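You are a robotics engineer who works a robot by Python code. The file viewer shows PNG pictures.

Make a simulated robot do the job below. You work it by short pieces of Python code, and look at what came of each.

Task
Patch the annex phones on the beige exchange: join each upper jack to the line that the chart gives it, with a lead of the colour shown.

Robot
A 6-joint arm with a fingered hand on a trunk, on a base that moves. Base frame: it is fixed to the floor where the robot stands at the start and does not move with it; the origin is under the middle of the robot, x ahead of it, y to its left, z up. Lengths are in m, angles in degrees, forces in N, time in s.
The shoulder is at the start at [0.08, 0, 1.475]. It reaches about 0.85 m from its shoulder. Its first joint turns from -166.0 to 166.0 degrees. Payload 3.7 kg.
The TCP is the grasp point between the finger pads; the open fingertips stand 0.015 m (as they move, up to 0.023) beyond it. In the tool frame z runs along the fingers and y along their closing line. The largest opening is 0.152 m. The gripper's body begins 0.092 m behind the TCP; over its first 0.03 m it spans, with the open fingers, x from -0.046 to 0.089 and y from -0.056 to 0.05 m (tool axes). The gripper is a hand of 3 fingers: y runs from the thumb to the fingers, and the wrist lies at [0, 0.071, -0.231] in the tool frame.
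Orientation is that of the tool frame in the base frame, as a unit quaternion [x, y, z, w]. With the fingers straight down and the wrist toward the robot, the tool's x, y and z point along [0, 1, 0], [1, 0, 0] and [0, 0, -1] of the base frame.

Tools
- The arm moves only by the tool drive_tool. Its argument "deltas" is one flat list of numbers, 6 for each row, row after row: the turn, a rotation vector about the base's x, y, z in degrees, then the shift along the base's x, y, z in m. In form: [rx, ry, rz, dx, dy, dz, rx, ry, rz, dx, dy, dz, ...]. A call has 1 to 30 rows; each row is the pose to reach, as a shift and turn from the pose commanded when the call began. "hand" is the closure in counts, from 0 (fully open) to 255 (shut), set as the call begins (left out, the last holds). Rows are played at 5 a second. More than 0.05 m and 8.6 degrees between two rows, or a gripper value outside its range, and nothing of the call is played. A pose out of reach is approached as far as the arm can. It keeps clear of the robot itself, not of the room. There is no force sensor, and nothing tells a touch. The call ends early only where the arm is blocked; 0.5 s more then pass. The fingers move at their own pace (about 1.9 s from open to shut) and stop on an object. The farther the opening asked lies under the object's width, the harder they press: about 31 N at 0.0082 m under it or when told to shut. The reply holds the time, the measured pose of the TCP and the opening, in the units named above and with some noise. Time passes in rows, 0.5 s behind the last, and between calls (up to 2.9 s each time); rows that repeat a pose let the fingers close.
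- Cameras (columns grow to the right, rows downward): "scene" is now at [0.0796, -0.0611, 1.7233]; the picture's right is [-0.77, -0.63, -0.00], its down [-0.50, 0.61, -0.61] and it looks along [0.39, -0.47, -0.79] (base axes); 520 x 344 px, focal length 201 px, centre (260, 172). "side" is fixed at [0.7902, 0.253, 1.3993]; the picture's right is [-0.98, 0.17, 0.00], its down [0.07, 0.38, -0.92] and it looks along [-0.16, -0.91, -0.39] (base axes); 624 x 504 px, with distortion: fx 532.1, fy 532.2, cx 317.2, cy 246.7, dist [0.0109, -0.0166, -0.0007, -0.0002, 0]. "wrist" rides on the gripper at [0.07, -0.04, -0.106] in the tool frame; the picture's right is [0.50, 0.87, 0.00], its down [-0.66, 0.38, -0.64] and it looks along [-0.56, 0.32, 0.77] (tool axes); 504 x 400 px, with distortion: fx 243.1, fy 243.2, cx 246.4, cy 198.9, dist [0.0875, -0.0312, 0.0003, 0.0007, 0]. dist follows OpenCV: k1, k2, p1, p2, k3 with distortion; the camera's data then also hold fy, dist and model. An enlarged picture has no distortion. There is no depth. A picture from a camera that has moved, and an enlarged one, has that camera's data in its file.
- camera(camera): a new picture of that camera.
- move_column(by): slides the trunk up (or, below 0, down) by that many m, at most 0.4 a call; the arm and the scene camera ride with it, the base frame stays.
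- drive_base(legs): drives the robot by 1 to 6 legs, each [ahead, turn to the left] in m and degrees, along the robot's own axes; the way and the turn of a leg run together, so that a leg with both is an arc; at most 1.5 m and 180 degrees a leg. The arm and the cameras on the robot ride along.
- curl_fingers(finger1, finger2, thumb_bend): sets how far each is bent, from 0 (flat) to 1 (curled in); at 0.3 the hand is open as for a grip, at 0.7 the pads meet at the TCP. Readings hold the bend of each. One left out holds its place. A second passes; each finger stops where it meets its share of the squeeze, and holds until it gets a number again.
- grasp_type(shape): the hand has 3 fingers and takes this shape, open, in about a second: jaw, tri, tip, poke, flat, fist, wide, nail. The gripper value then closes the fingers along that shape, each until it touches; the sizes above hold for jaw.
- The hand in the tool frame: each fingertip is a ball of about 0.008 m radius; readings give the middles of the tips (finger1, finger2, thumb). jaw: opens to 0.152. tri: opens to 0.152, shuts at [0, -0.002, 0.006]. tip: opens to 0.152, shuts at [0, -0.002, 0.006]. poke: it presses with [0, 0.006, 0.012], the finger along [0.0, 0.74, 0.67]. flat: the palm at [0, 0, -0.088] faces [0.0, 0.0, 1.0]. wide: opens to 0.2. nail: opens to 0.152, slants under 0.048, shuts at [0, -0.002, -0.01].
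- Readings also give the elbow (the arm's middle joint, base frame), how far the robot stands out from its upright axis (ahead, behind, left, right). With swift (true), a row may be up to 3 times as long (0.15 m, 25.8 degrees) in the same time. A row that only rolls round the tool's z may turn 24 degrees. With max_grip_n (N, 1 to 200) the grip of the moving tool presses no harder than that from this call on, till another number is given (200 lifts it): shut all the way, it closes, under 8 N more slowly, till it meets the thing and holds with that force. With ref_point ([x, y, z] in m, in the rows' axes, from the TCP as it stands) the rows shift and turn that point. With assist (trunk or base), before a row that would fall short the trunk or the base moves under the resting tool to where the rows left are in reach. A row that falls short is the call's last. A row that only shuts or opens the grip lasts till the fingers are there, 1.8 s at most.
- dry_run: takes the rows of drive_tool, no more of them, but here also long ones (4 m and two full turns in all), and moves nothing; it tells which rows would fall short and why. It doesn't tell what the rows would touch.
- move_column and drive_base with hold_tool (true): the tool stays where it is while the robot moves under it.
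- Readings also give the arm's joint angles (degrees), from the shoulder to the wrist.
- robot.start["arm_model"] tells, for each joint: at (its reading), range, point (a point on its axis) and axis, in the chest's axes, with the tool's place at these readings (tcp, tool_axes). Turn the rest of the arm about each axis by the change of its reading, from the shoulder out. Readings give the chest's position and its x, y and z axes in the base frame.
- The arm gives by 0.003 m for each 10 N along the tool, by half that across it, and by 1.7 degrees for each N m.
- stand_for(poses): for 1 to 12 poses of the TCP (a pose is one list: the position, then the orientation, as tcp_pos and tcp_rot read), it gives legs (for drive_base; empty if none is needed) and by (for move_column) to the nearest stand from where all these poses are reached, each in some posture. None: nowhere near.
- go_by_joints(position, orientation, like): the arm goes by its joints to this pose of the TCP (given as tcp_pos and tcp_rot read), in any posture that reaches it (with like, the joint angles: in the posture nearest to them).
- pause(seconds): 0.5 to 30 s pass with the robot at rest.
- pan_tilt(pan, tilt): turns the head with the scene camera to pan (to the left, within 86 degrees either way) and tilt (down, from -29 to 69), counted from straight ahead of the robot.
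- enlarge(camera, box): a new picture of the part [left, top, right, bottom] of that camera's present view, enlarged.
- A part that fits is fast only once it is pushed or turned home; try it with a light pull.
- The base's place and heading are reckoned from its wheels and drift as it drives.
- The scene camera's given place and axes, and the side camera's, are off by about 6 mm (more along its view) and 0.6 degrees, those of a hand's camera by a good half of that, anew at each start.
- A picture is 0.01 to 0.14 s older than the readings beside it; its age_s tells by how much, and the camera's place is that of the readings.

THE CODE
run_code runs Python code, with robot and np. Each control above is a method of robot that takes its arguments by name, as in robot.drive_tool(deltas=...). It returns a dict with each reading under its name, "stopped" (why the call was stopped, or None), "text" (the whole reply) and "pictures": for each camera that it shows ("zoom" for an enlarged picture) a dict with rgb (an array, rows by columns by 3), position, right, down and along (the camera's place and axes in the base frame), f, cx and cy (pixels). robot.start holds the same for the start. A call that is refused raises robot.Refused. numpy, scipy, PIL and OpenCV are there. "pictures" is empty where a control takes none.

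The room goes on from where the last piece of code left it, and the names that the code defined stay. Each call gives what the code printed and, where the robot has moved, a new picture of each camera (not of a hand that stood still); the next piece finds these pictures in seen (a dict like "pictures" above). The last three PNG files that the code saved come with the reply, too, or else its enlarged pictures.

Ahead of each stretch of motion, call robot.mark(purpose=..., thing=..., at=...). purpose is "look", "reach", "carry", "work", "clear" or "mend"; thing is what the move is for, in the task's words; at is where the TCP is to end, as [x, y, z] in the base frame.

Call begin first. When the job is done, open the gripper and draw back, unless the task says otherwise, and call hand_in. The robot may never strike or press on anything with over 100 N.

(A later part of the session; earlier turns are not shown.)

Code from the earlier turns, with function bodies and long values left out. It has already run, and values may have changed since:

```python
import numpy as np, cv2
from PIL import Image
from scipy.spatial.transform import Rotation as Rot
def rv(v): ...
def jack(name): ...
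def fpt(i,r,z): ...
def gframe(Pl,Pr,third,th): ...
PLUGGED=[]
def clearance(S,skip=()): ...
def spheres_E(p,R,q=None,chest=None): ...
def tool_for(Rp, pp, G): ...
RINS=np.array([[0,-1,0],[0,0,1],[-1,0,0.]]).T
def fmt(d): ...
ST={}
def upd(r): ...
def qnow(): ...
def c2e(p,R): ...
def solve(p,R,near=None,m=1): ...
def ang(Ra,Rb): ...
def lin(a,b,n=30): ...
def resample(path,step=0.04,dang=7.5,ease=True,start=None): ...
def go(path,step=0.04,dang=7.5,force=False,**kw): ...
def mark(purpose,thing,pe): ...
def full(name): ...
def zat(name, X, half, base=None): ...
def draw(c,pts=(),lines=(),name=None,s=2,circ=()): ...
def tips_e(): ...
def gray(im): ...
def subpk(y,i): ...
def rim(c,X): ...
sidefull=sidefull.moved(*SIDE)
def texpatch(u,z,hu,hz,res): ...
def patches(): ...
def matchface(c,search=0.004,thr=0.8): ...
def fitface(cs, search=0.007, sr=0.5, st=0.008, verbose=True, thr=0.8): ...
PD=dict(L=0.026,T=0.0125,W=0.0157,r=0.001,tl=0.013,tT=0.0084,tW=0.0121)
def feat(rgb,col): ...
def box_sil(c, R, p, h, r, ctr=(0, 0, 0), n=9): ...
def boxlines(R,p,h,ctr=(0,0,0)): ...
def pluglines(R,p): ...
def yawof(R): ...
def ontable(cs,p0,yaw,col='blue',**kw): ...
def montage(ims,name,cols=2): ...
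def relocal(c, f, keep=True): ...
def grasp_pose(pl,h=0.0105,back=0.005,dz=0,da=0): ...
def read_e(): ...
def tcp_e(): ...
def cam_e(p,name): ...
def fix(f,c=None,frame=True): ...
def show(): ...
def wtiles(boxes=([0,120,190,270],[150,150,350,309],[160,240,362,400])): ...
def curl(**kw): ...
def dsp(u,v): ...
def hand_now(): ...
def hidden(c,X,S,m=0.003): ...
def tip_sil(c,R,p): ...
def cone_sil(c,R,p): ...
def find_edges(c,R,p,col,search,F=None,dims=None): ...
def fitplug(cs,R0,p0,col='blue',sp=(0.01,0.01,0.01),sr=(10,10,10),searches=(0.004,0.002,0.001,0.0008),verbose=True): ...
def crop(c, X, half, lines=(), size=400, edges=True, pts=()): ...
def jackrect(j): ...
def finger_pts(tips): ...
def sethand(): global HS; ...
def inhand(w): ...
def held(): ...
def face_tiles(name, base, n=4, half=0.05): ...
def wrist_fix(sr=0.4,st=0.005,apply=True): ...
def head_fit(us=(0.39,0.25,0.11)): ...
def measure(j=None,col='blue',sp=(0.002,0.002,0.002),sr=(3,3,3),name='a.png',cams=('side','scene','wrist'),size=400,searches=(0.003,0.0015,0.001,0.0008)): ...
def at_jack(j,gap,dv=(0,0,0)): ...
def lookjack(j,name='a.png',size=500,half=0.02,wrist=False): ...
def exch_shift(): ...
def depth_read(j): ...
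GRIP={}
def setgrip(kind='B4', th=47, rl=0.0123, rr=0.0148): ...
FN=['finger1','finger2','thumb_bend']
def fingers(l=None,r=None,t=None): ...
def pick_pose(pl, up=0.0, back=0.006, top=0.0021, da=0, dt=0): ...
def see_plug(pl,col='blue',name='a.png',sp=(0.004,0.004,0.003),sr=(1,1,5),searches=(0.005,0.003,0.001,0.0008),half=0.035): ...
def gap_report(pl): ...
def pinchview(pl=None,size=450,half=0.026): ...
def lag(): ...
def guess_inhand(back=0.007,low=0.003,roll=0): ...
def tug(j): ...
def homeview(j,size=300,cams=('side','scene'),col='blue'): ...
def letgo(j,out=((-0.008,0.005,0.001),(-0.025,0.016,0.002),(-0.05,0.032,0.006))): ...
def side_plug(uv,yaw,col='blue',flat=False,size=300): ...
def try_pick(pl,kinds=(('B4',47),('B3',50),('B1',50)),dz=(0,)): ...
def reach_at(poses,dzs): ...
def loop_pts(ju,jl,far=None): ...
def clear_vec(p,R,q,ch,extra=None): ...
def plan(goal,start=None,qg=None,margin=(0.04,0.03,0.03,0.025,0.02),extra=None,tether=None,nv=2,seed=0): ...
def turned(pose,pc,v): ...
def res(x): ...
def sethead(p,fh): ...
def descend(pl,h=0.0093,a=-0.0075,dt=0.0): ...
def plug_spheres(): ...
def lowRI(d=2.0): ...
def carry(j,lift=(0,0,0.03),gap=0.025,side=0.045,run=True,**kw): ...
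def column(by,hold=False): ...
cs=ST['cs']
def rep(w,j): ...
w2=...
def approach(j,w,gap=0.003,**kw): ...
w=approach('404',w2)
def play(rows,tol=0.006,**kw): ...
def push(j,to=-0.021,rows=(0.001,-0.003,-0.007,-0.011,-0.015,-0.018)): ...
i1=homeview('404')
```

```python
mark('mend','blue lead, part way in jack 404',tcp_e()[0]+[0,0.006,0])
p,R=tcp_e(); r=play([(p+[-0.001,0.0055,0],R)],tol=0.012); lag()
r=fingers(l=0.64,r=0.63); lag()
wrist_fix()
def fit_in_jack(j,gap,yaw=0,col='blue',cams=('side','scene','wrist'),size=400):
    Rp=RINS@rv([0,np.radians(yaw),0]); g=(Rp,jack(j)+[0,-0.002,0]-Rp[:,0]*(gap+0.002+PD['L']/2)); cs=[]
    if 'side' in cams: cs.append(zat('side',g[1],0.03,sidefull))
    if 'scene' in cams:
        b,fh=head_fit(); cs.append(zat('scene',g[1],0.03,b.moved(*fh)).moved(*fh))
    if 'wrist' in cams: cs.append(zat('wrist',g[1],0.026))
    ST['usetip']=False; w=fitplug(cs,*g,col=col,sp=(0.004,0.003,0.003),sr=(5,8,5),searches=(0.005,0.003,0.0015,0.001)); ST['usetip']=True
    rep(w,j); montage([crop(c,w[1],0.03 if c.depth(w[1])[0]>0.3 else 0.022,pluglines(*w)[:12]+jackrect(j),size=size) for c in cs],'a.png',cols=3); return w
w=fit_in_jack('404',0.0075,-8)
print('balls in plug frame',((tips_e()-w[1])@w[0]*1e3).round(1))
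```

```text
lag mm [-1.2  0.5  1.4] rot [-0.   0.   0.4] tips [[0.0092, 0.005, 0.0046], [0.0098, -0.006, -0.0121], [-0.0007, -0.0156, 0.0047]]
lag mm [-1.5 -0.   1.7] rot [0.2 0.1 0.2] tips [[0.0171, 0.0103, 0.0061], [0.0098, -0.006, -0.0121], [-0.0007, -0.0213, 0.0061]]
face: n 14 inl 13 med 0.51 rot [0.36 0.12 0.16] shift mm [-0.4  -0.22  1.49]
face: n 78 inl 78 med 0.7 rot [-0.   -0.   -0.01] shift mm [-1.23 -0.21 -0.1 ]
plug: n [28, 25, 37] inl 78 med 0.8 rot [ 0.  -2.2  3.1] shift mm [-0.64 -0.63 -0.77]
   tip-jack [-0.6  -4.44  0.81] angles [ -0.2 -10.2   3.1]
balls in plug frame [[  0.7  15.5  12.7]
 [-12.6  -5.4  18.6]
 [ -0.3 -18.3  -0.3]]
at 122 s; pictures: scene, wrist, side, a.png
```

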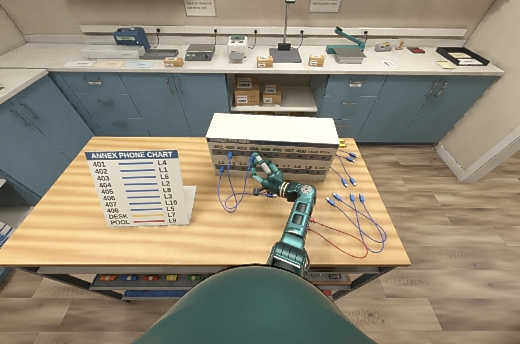

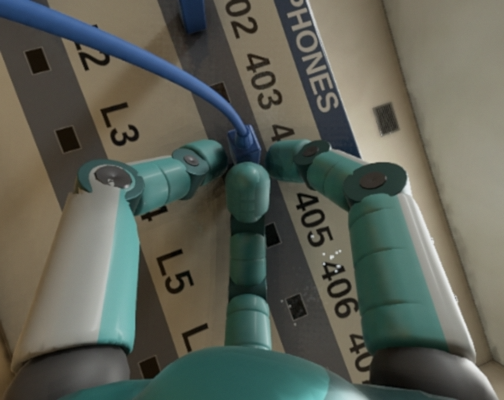

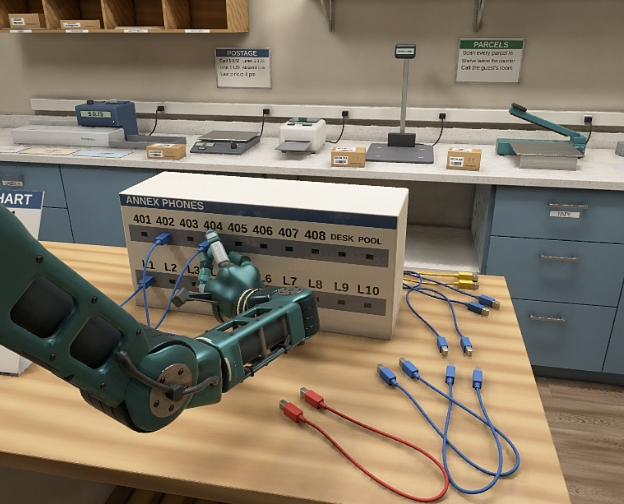

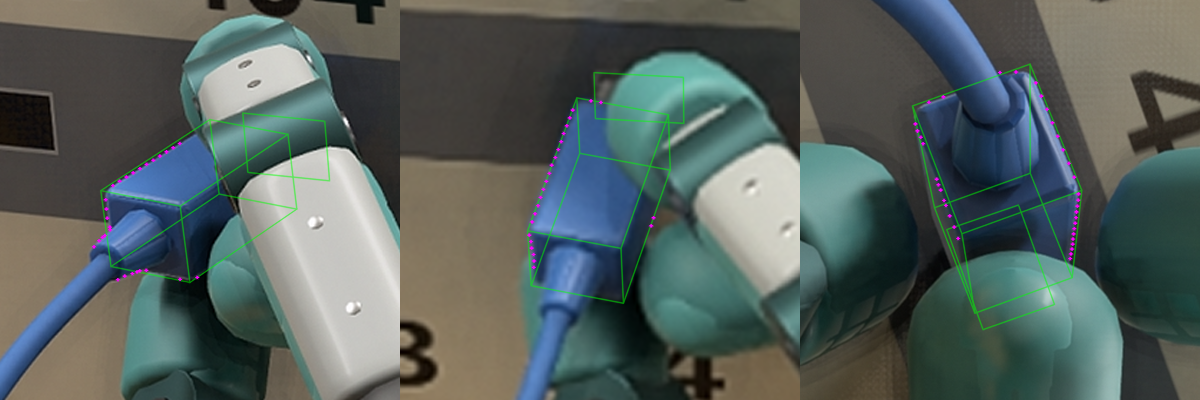

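```python
def setgrip(kind='B4',th=47,rf=0.0195,rt=0.0078,zf=0.0075,zt=0.0062):
    l,r_,t={'B4':(0,2,1),'B3':(2,1,0)}[kind]; f=l if kind=='B4' else r_
    P={f:fpt(f,rf,zf),2:fpt(2,rt,zt)}
    GRIP.update(kind=kind,l=l,r=r_,t=t,f=f,th=th,G=gframe(P[l],P[r_],t,th))
def fing(f=None,th=None,t=None):
    kw={FN[i]:v for i,v in((GRIP['f'],f),(2,th),(GRIP['t'],t)) if v is not None}
    o=curl(**kw); sethand(); return o
setgrip('B4'); print(GRIP['G'])
Rg=w[0]@rv([0,np.radians(5),0])
tg=tool_for(Rg,w[1]+w[0]@[-0.0055,0,0.001],GRIP['G']); print(ang(tg[1],tcp_e()[1]),tg[0]-tcp_e()[0])
r=fing(f=0.60)
r=go(lin(tcp_e(),tg),step=0.006,dang=4); lag()
r=fing(f=0.615,th=0.665); wrist_fix(); w=fit_in_jack('404',0.008,-10)
print('balls in plug frame',((tips_e()-w[1])@w[0]*1e3).round(1))
```

```text
(array([[-0.5185,  0.6924, -0.5018],
       [ 0.4448,  0.7196,  0.5333],
       [ 0.7303,  0.0533, -0.681 ]]), array([0.0084, 0.001 , 0.0069]))
12.069743179040374 [ 0.0088  0.0083 -0.0027]
ok qmin [ 22.  23.  59.  65. -88. -51.] qmax [ 23.  28.  75.  77. -84. -33.] end [ 22.  23.  75.  65. -88. -33.] jump 0.8 {'table': 69, 'exch': 13, 'chart': 230, 'plugs': 66}
lag mm [ 0.3 -0.6  1.1] rot [-0.2 -0.1  0.1] tips [[0.023, 0.013, 0.0059], [0.0096, -0.006, -0.0125], [-0.0007, -0.0213, 0.0061]]
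face: n 12 inl 11 med 0.26 rot [-0.18 -0.19 -0.04] shift mm [-0.54 -0.27 -0.44]
face: n 78 inl 78 med 0.62 rot [-0. -0. -0.] shift mm [-0.7  -0.36  0.37]
plug: n [8, 11, 31] inl 46 med 0.49 rot [-0.6  0.7  3. ] shift mm [ 0.21 -1.03 -0.17]
   tip-jack [-0.01 -4.92  0.35] angles [-0.8 -9.3  3. ]
balls in plug frame [[ -6.9  18.3   2.6]
 [-21.1  -3.7  11.8]
 [ -9.9 -17.5  -2.8]]
at 126 s; pictures: scene, wrist, side, a.png
```

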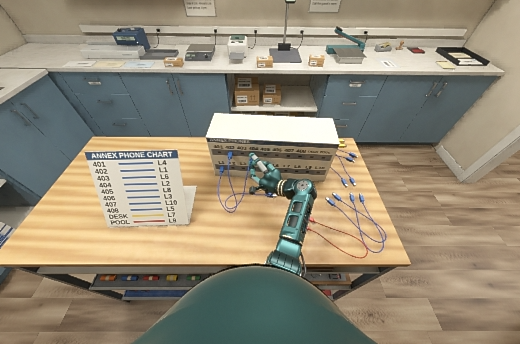

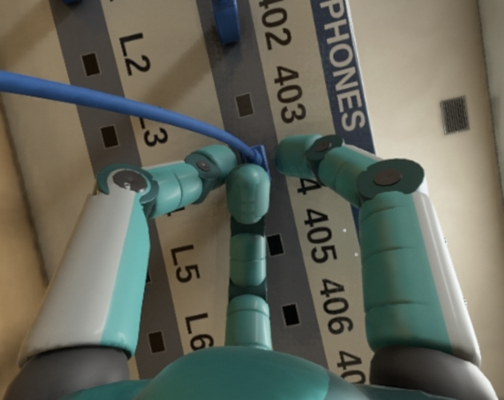

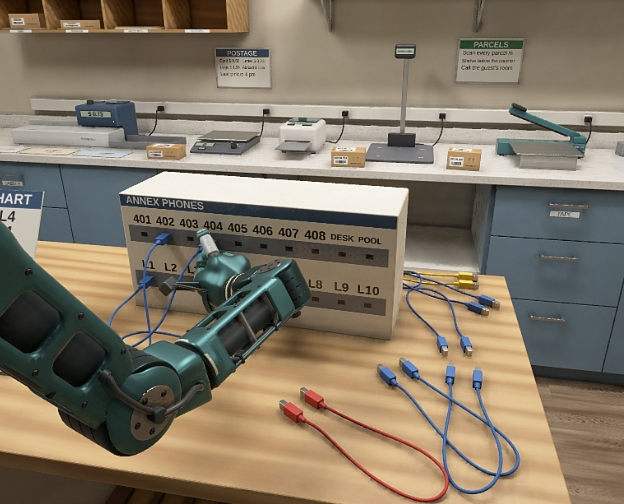

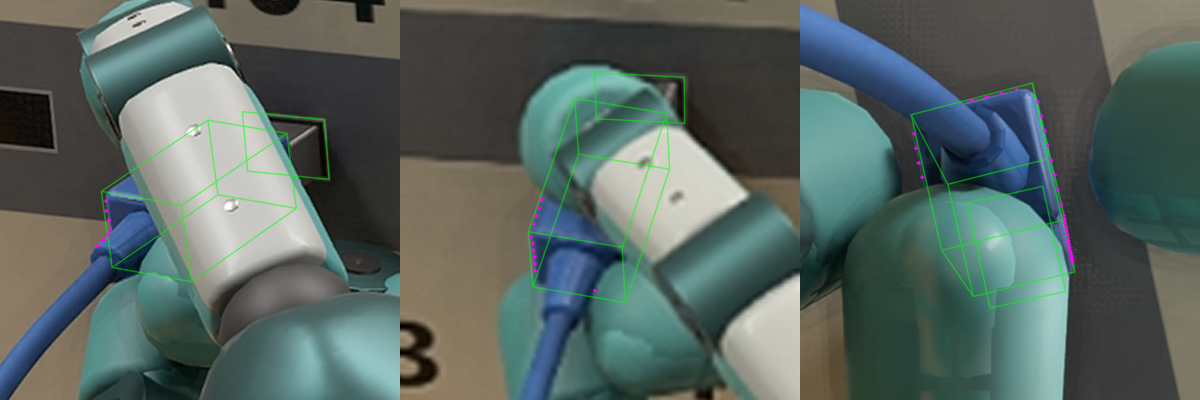

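```python
r=fing(f=0.74,th=0.70); lag()
w=fit_in_jack('404',0.008,-9); inhand(w); print('balls in plug frame',((tips_e()-w[1])@w[0]*1e3).round(1))
ST['RI']=RINS
r=play(resample(lin(tcp_e(),at_jack('404',-0.005)),step=0.003,dang=4,ease=False)); lag()
wrist_fix(); w=fit_in_jack('404',0.008,0); print('balls in plug frame',((tips_e()-w[1])@w[0]*1e3).round(1))
```

```text
lag mm [ 0.9  0.3 -0.2] rot [-0.2  0.2  0.1] tips [[0.0145, 0.0096, 0.007], [0.0094, -0.0056, -0.0129], [-0.0002, -0.0107, 0.0063]]
face: n 79 inl 79 med 0.62 rot [ 0.  0. -0.] shift mm [-0.67 -0.36  0.44]
plug: n [5, 5, 8] inl 14 med 0.54 rot [ -7.7  22.9 -14.8] shift mm [-1.47 -5.72 -3.84]
   tip-jack [ 13.61  -2.44 -12.95] angles [ -6.5  14.  -15.3]
balls in plug frame [[ -9.7  12.7   5.6]
 [-23.7  -8.7   5.8]
 [ -2.4 -10.8   0.7]]
lag mm [ 2.1  0.3 -1.3] rot [0.3 0.3 0.3] tips [[0.0151, 0.0081, 0.0089], [0.0091, -0.0053, -0.0132], [0.0, -0.0127, 0.0078]]
face: n 16 inl 12 med 0.36 rot [0.34 0.25 0.32] shift mm [ 2.01  0.13 -0.94]
face: n 79 inl 79 med 0.7 rot [-0.   -0.01 -0.  ] shift mm [-1.2  -0.04  0.52]
plug: n [14, 15, 11] inl 39 med 0.64 rot [ 1.1 -8.3  0.9] shift mm [ 1.29 -1.15 -3.12]
   tip-jack [-0.68 -5.72 -0.76] angles [ 1.1 -8.3  0.9]
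balls in plug frame [[ -8.3  12.4   4.8]
 [-23.6  -8.5  10.4]
 [ -2.4 -12.   -0.5]]
at 129 s; pictures: scene, wrist, side, a.png
```

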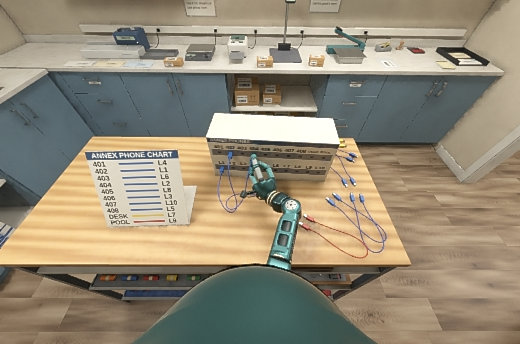

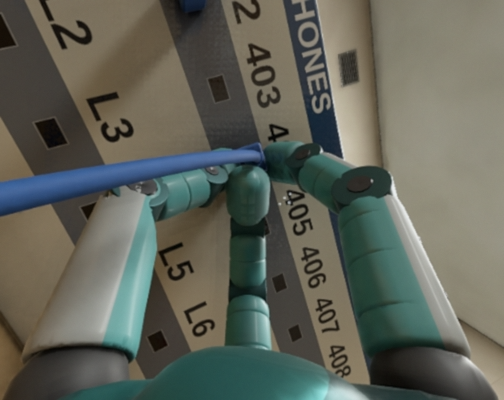

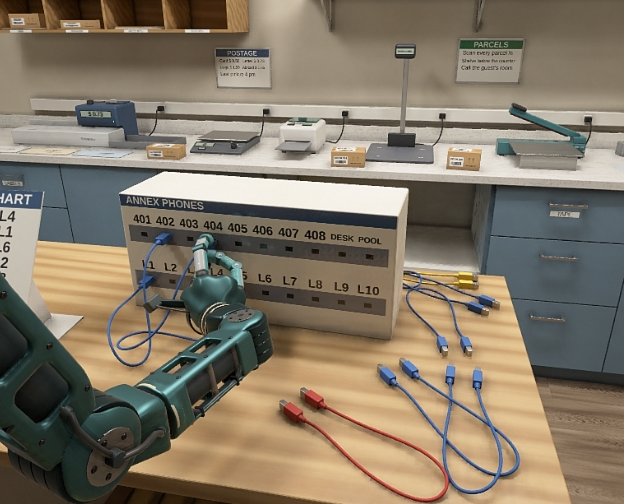

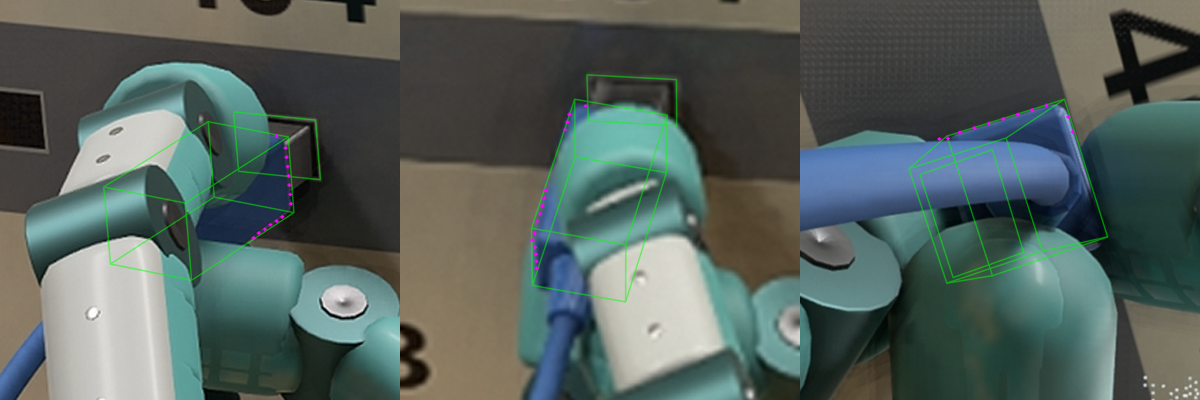

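```python
r=fing(f=0.60,th=0.65); lag()
Rg=w[0]@rv([0,np.radians(5),0])
tg=tool_for(Rg,w[1]+w[0]@[-0.0055,0,0.0],GRIP['G']); print(ang(tg[1],tcp_e()[1]),tg[0]-tcp_e()[0])
r=go(lin(tcp_e(),tg),step=0.006,dang=5); lag()
wrist_fix(); w=fit_in_jack('404',0.0075,-8)
print('balls in plug frame',((tips_e()-w[1])@w[0]*1e3).round(1))
```

```text
lag mm [-1.5  0.5  1.2] rot [-0.3 -0.2 -0.2] tips [[0.0219, 0.0131, 0.0072], [0.0091, -0.0053, -0.0132], [-0.0005, -0.018, 0.006]]
23.845369175582043 [ 0.0034 -0.0018 -0.0014]
ok qmin [ 18.  15.  73.  66. -90. -47.] qmax [ 22.  25.  76.  78. -64. -32.] end [ 22.  25.  73.  66. -90. -32.] jump 1.2 {'table': 56, 'exch': 16, 'chart': 201, 'plugs': 67}
lag mm [-2.6 -0.7  1.2] rot [-0.5 -0.1 -0.2] tips [[0.0245, 0.0144, 0.0062], [0.0091, -0.0053, -0.0132], [-0.0005, -0.018, 0.006]]
face: n 15 inl 13 med 0.41 rot [-0.34 -0.14 -0.33] shift mm [-2.55 -0.05  0.73]
face: n 78 inl 78 med 0.63 rot [-0.01 -0.   -0.  ] shift mm [-0.75 -0.36  0.33]
plug: n [21, 15, 33] inl 60 med 0.53 rot [-1.1 -0.8  1.4] shift mm [-0.9  -0.45 -1.05]
   tip-jack [ 0.37 -4.36  0.21] angles [-1.2 -8.8  1.3]
balls in plug frame [[ -6.1  21.5   5.1]
 [-20.2  -4.8  15.7]
 [ -8.3 -18.9  -1.1]]
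at 132 s; pictures: scene, wrist, side, a.png
```

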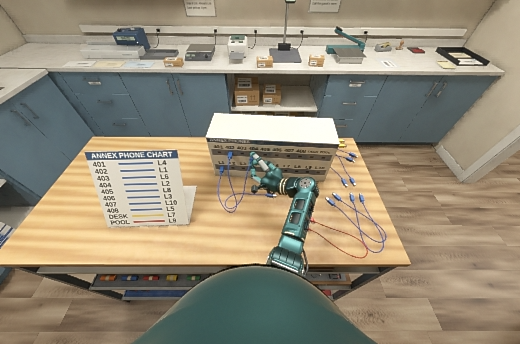

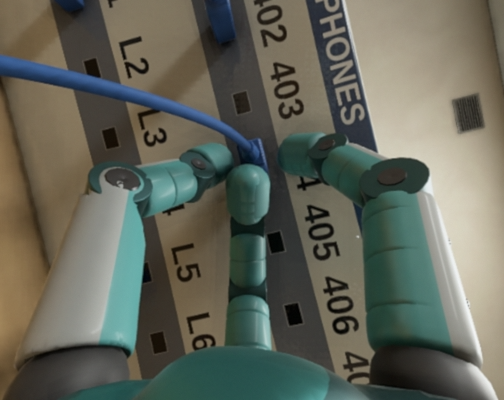

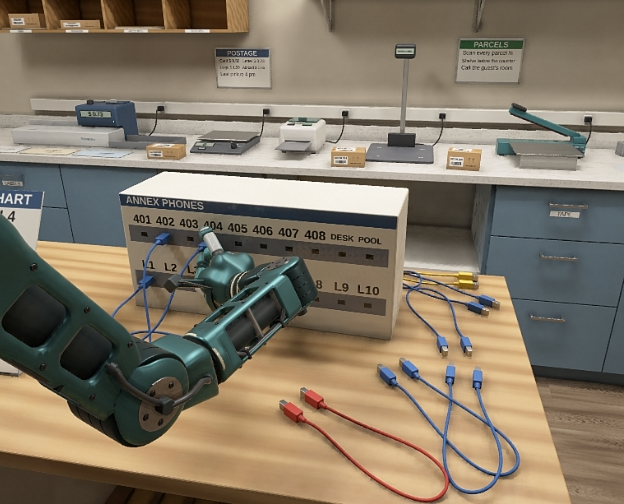

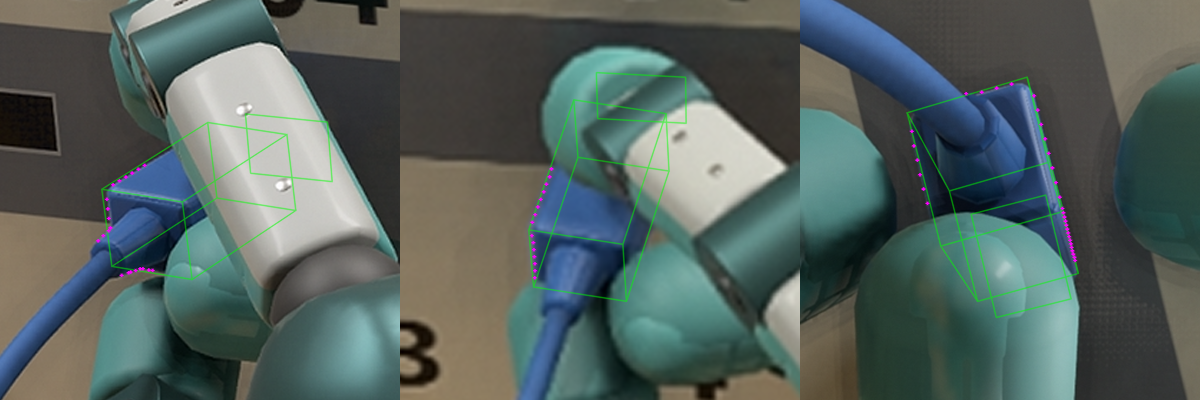

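```python
p,R=tcp_e(); r=play([(p+w[0]@[-0.001,0,-0.0043],R)])
r=fing(f=0.74,th=0.70); lag(); inhand(w); print('balls in plug frame',((tips_e()-w[1])@w[0]*1e3).round(1))
r=play(resample(lin(tcp_e(),at_jack('404',-0.0045)),step=0.003,dang=5,ease=False)); lag()
w3=fit_in_jack('404',0.008,0)
```

```text
lag mm [ 0.8  2.3 -0.1] rot [-0.2  0.  -0. ] tips [[0.0156, 0.0088, 0.0069], [0.0095, -0.0047, -0.0119], [0.0004, -0.0089, 0.0059]]
balls in plug frame [[ -4.4  11.3   1.1]
 [-20.2  -4.   10.5]
 [ -5.3 -11.9  -1. ]]
lag mm [ 1.1  1.2 -1.3] rot [-0.4 -0.1 -0.1] tips [[0.0154, 0.0089, 0.0072], [0.0095, -0.0047, -0.0119], [0.0004, -0.0089, 0.0059]]
face: n 76 inl 74 med 0.79 rot [-0.01 -0.01 -0.01] shift mm [-0.87 -0.36  0.34]
plug: n [10, 7, 18] inl 28 med 0.92 rot [3.3 3.4 1.3] shift mm [ 0.92 -0.84 -3.34]
   tip-jack [ 4.89 -5.57 -0.2 ] angles [3.3 3.4 1.3]
at 134 s; pictures: scene, wrist, side, a.png
```

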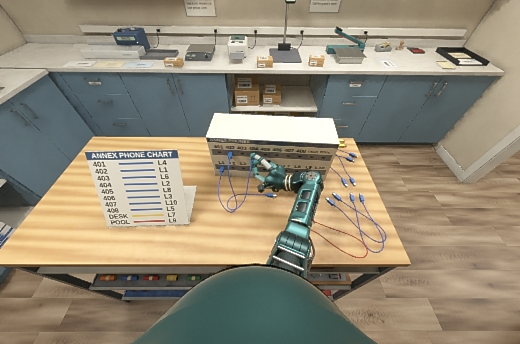

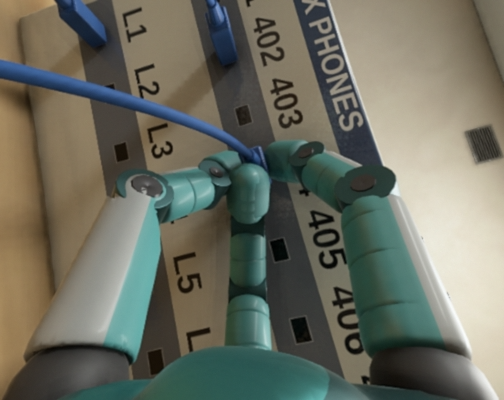

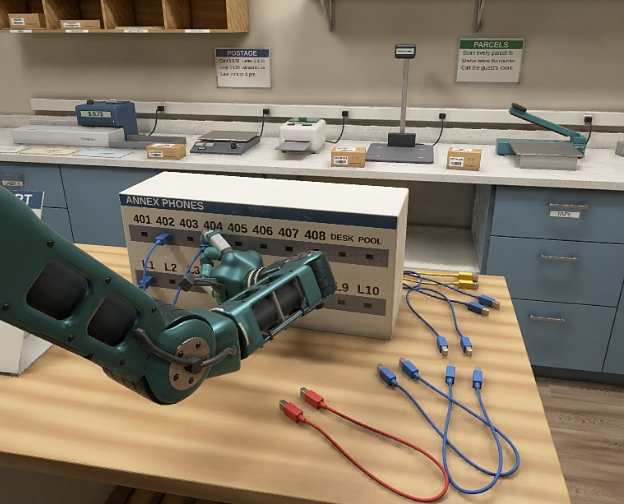

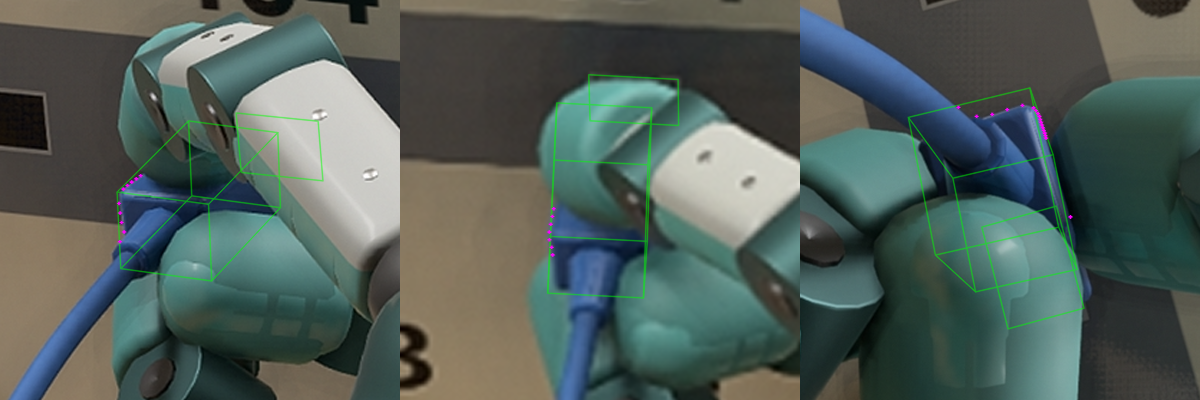

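```python
print(fmt(clearance(spheres_E(*at_jack('404',-0.0127)))))
dv=(-0.0018,0,0.0005)
r=play([at_jack('404',-0.0045,dv)]); lag()
mark('work','blue lead into jack 404',at_jack('404',-0.0127)[0])
r=play([at_jack('404',g,dv) for g in(-0.008,-0.012,-0.016)],tol=0.012); lag(); print(depth_read('404'))
i1=homeview('404',size=400); montage(i1,'a.png')
```

```text
{'table': 97, 'exch': 6, 'chart': 259, 'plugs': 75}
lag mm [ 2.2  2.  -0.7] rot [-0.1 -0.1 -0.1] tips [[0.0154, 0.0089, 0.0072], [0.0095, -0.0047, -0.0119], [0.0004, -0.0089, 0.0059]]
lag mm [-0.1  6.3  0.6] rot [-0.3 -0.   0.3] tips [[0.0157, 0.009, 0.0083], [0.0095, -0.0059, -0.0134], [-0.0005, -0.0098, 0.007]]
9.662704975644026
face: n 73 inl 73 med 0.58 rot [ 0.    0.01 -0.02] shift mm [-0.48 -0.44  0.48]
plug: n [14, 10] inl 22 med 0.31 rot [ 1.9  0.  -0.1] shift mm [-4.62 -0.37 -0.78]
shoulder off the face mm 4.62
at 136 s; pictures: scene, wrist, side, a.png
```

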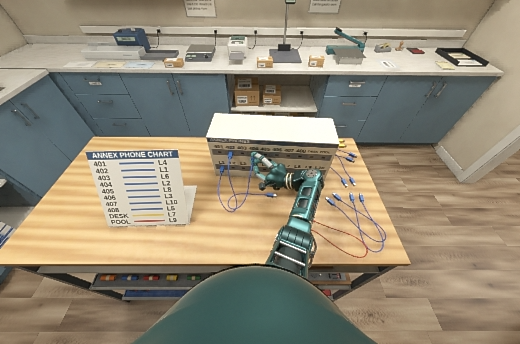

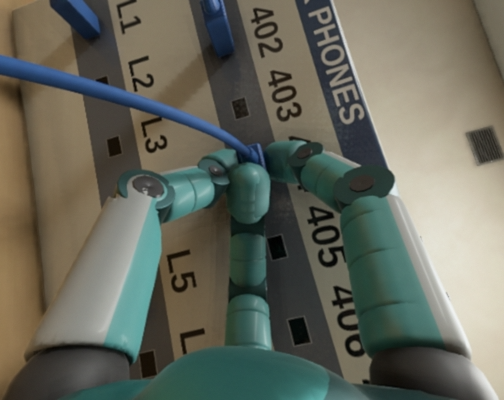

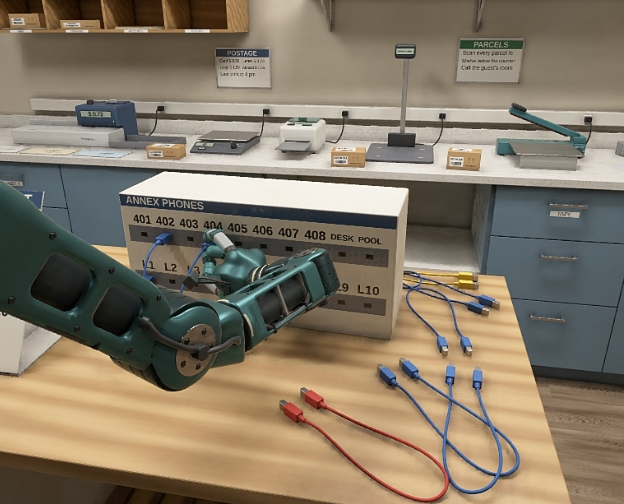

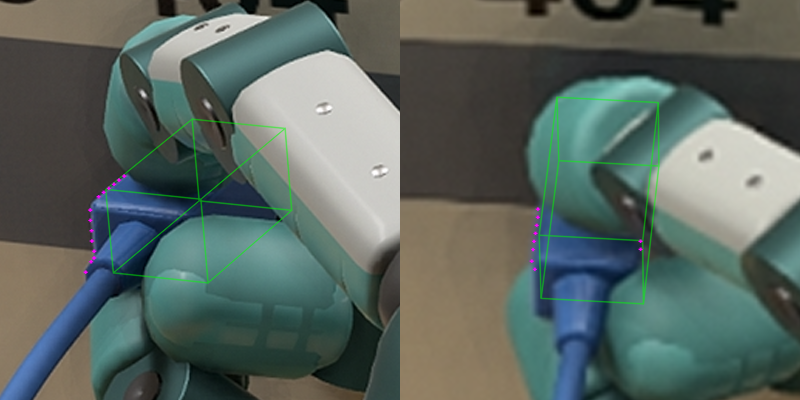

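```python
print(qnow(),solve(*at_jack('404',-0.022,dv)))
r=play([at_jack('404',g,dv) for g in(-0.019,-0.022)],tol=0.012); lag(); print(depth_read('404'))
i1=homeview('404',size=400); montage(i1,'a.png')
```

```text
[ 23.3  35.3  54.4  67.3 -96.9 -42.6] [ 22.8609  38.4329  48.6091  66.9729 -95.3213 -44.659 ]
lag mm [-0.8  7.7 -0.3] rot [-0.1  0.   0.1] tips [[0.0158, 0.0081, 0.008], [0.0105, -0.006, -0.0143], [-0.0002, -0.0113, 0.0078]]
14.32132596283564
face: n 68 inl 68 med 0.61 rot [ 0.01  0.   -0.01] shift mm [-0.51 -0.4   0.54]
plug: n [17, 15] inl 29 med 0.51 rot [ 0.8 -0.8 -1.2] shift mm [-0.61  0.12 -0.42]
shoulder off the face mm 0.61
at 137 s; pictures: scene, wrist, side, a.png
```

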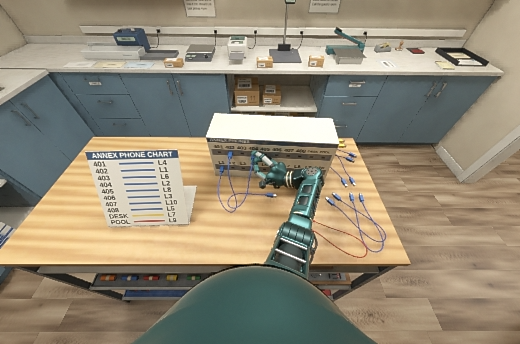

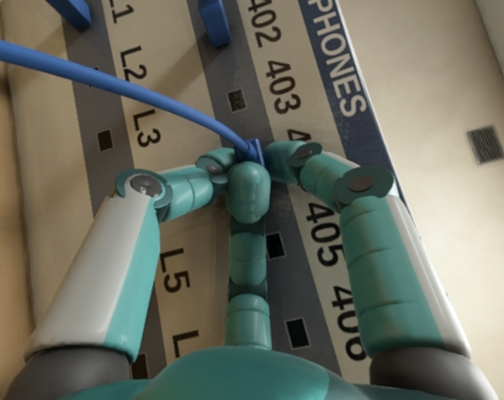

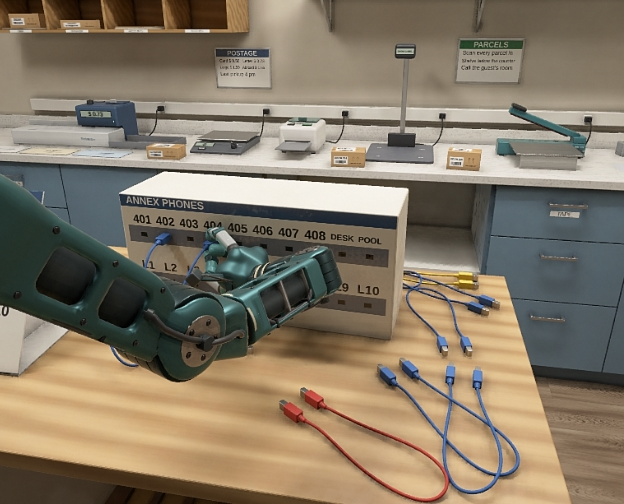

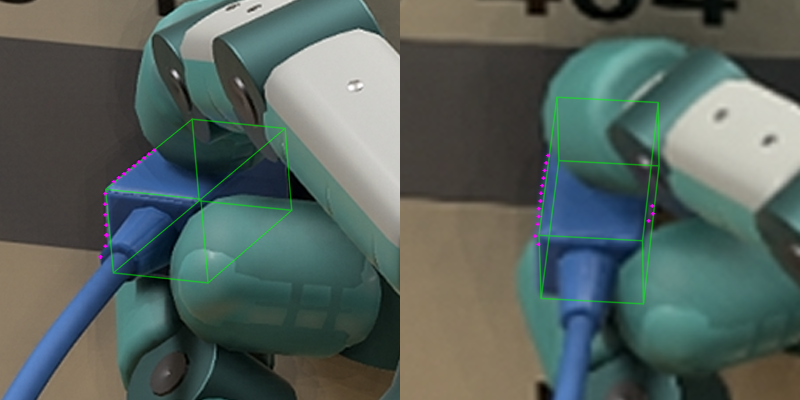

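```python
def tug_go(j,out=((-0.008,0.006,0.001),(-0.025,0.018,0.002),(-0.05,0.035,0.006)),lag0=0.0):
    p,R=tcp_e(); n0=read_e()[0][1]-lag0; d=n0-p[1]; e=np.array([0,1.,0])
    r=play([(p+e*d*0.6,R),(p+e*(d+0.003),R)],tol=0.012); n1=read_e()[0][1]-lag0; print('gave under pull mm',round((n1-n0)*1e3,1)); lag()
    if n1-n0>0.0024: print('PULL FREED IT?'); return False
    p=p+e*d; r=play([(p,R)])
    mark('clear',ST.get('what','blue lead')+' in jack '+j,p+out[-1])
    fing(f=0.60,th=0.66); PLUGGED.append(j)
    play([(p+x,R) for x in out]); return True
if tug_go('404'):
    show(); wrist_fix()
    i1=homeview('404',cams=('side','scene','wrist')); i2=homeview('402',cams=('side','scene')); montage(i1+i2,'a.png',cols=3)
    c=zat('scene',[0.25,0.13,0.03],0.17); draw(c,name='b.png',s=2)
```

```text
gave under pull mm -0.6
lag mm [-0.7 -3.6  0.1] rot [ 0.1  0.1 -0.5] tips [[0.0158, 0.0081, 0.008], [0.0075, -0.0055, -0.0123], [-0.0001, -0.0095, 0.008]]
t 140.9 cmd [0.2566 0.0517 0.1521] read-cmd mm [-0.3 -0.2 -1.1] 0.1 q [  30.4   32.4   61.3   67.5 -104.8  -41.5] bend [0.6, 0.82, 0.66] tips [[0.0231, 0.0128, 0.0071], [0.0098, -0.006, -0.0124], [0.0, -0.0163, 0.0057]]
face: n 16 inl 15 med 0.38 rot [ 0.12  0.08 -0.05] shift mm [-0.26  0.82 -0.45]
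face: n 76 inl 76 med 0.75 rot [-0.02 -0.01 -0.  ] shift mm [-0.95 -0.59  0.15]
plug: n [54, 56, 55] inl 152 med 0.94 rot [ 3.8 -3.   0.2] shift mm [-0.15  0.25 -0.66]
shoulder off the face mm 0.15
face: n 76 inl 76 med 0.76 rot [-0.02 -0.01 -0.  ] shift mm [-0.94 -0.59  0.15]
plug: n [52, 59] inl 102 med 0.89 rot [ 1.7 -0.6  1. ] shift mm [-0.14  0.03 -0.03]
shoulder off the face mm 0.14
at 141 s; pictures: scene, wrist, side, a.png, b.png
```

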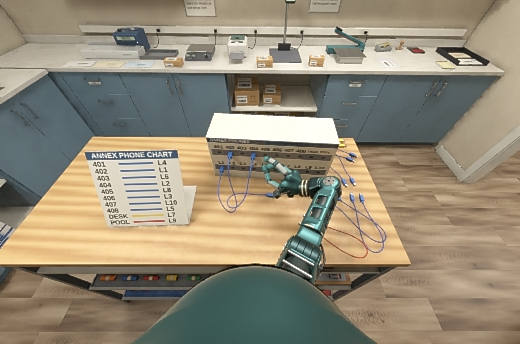

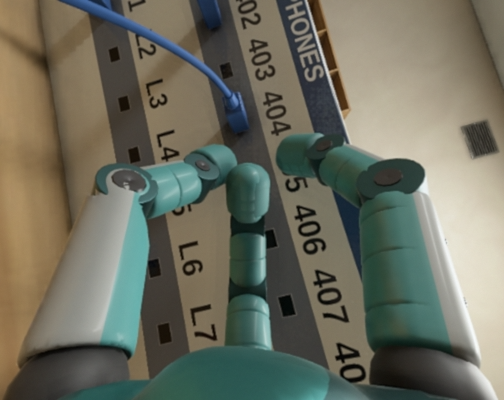

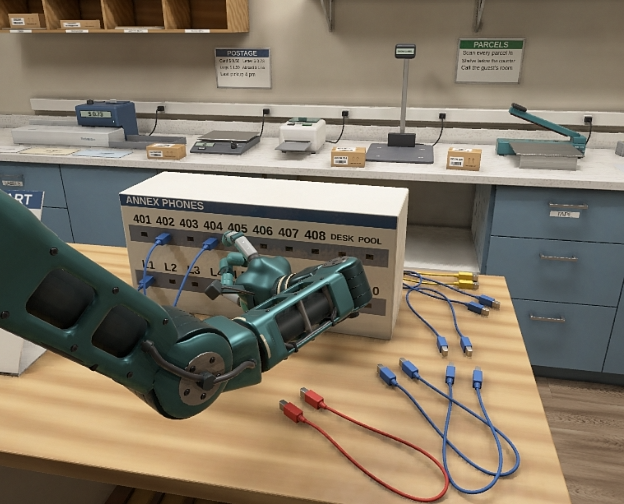

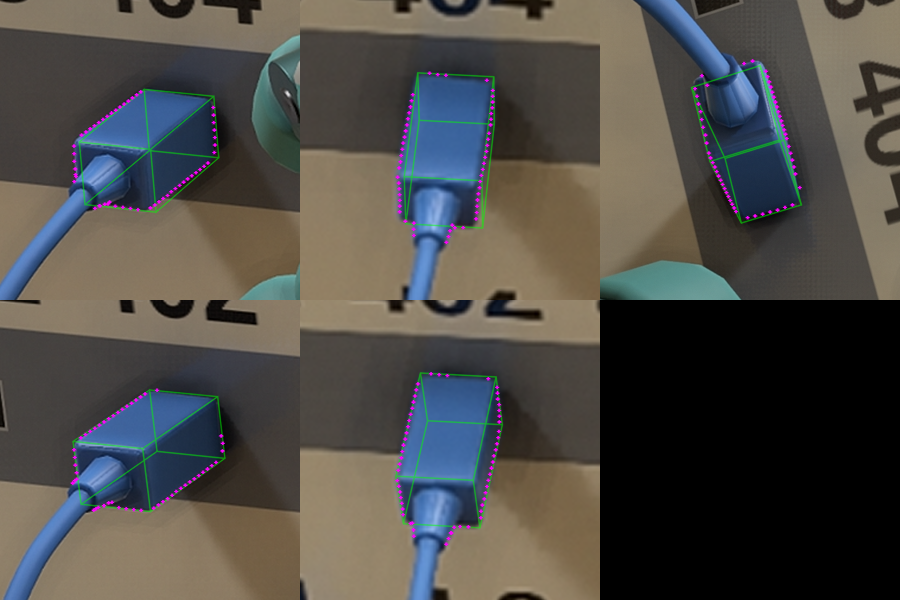

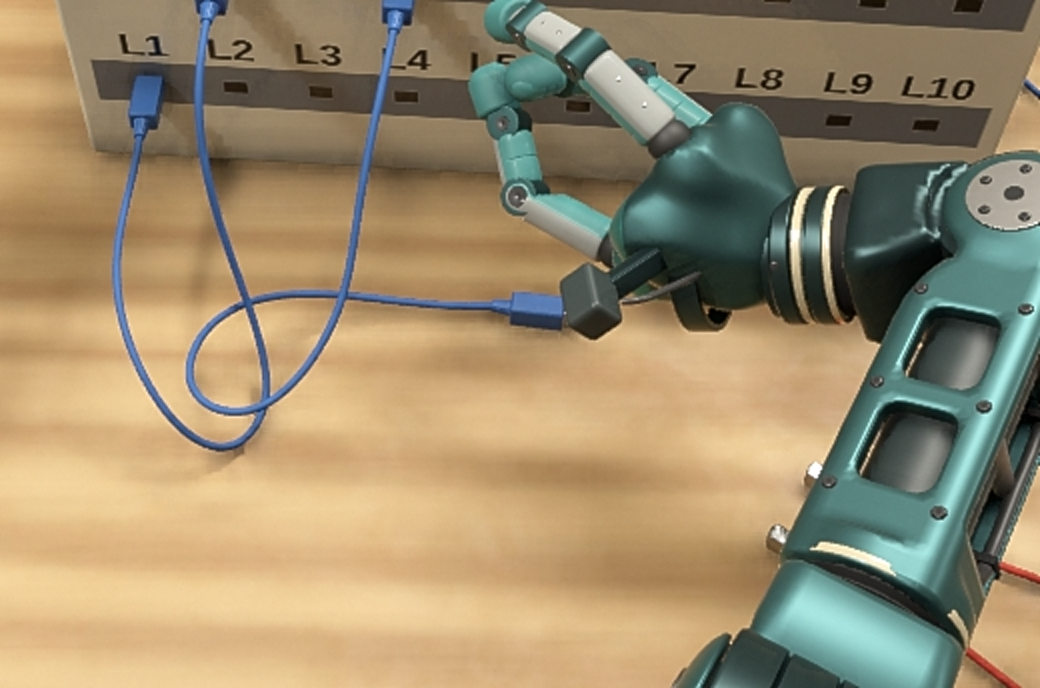

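```python
import time
b,fh=head_fit(); sethead(b.p,fh); hb=b.moved(*fh)
sidefull=full('side')
c=zat('scene',[0.27,0.12,0.03],0.22,hb).moved(*fh)
Image.fromarray(c.rgb).resize((c.rgb.shape[1]*2,c.rgb.shape[0]*2),Image.LANCZOS).save('a.png')
c2=zat('side',[0.25,0.1,0.06],0.25,sidefull)
Image.fromarray(c2.rgb).resize((int(c2.rgb.shape[1]*1.6),int(c2.rgb.shape[0]*1.6)),Image.LANCZOS).save('b.png')
Image.fromarray(hb.rgb).resize((1040,688),Image.LANCZOS).save('c.png')
show()
```

```text
face: n 76 inl 76 med 0.75 rot [-0.02 -0.01 -0.  ] shift mm [-0.95 -0.59  0.15]
t 140.9 cmd [0.2562 0.0525 0.1513] read-cmd mm [ 0.  -0.5 -0.2] 0.1 q [  30.4   32.4   61.3   67.5 -104.8  -41.5] bend [0.6, 0.82, 0.66] tips [[0.0231, 0.0128, 0.0071], [0.0098, -0.006, -0.0124], [0.0, -0.0163, 0.0057]]
at 141 s; pictures: a.png, b.png, c.png
```

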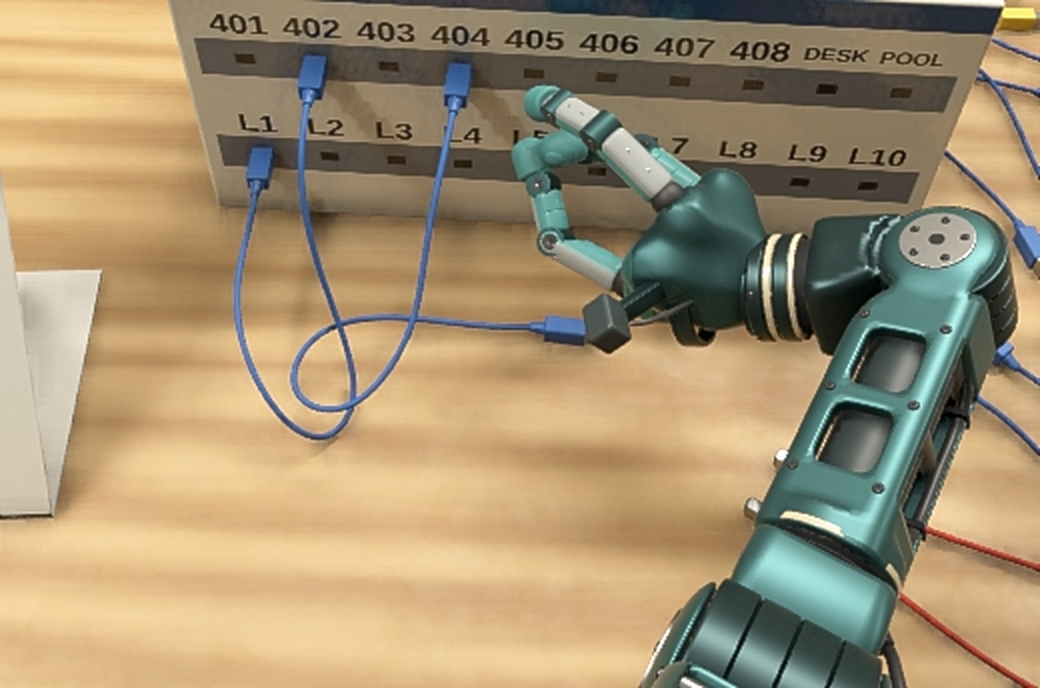

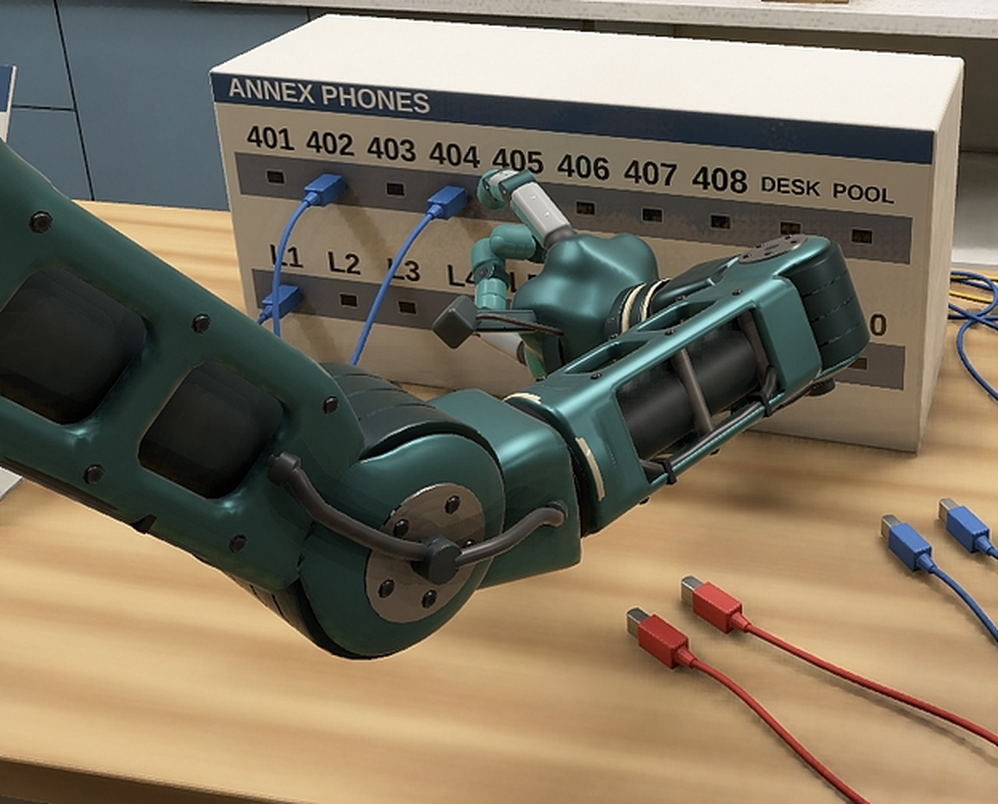

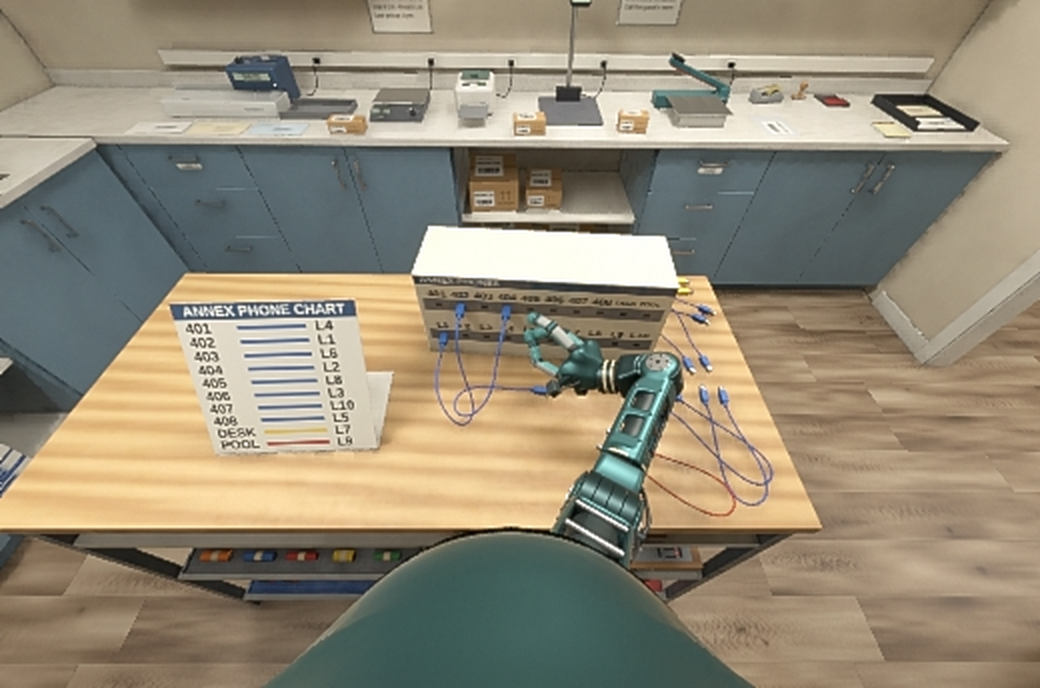

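```python
X=c.on(565/2,330/2,0.007); print(X)
cz=zat('scene',X,0.035,hb).moved(*fh)
B1=ontable([cz],X,180,'blue',searches=(0.008,0.004,0.002,0.001,0.0008)); print(B1[1],yawof(B1[0]))
wf=full('wrist')
montage([crop(cz,B1[1],0.035,pluglines(*B1),size=500),cv2.resize(wf.rgb,None,fx=1.25,fy=1.25)],'a.png')
try_pick(B1,kinds=(('B4',47),('B3',47),('B4',35)),dz=(0,0.05,0.1))
```

```text
[0.2411 0.0936 0.007 ]
plug: n [55] inl 51 med 0.41 rot [-0.  -0.  -5.9] shift mm [-0.18 -0.96  0.  ]
[0.2412 0.0946 0.0072] 174.1275232704971
B4 47 0 no [] {'table': -2, 'exch': 30, 'chart': 161, 'plugs': 9}
B4 47 0.05 no [] {'table': -2, 'exch': 30, 'chart': 161, 'plugs': 9}
B4 47 0.1 no [] {'table': -2, 'exch': 30, 'chart': 161, 'plugs': 9}
B3 47 0 OK [[-11, 38, 58, -24, -78, 148]] {'table': -2, 'exch': -20, 'chart': 122, 'plugs': 14}
B3 47 0.05 OK [[-11, 40, 44, -26, -67, 154]] {'table': -2, 'exch': -20, 'chart': 122, 'plugs': 14}
B3 47 0.1 no [] {'table': -2, 'exch': -20, 'chart': 152, 'plugs': 14}
B4 35 0 OK [[-4, 52, 36, 1, -113, 65]] {'table': -1, 'exch': 7, 'chart': 180, 'plugs': 6}
B4 35 0.05 no [] {'table': -1, 'exch': 33, 'chart': 180, 'plugs': 11}
B4 35 0.1 no [] {'table': -1, 'exch': 33, 'chart': 180, 'plugs': 11}
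at 141 s; pictures: a.png
```

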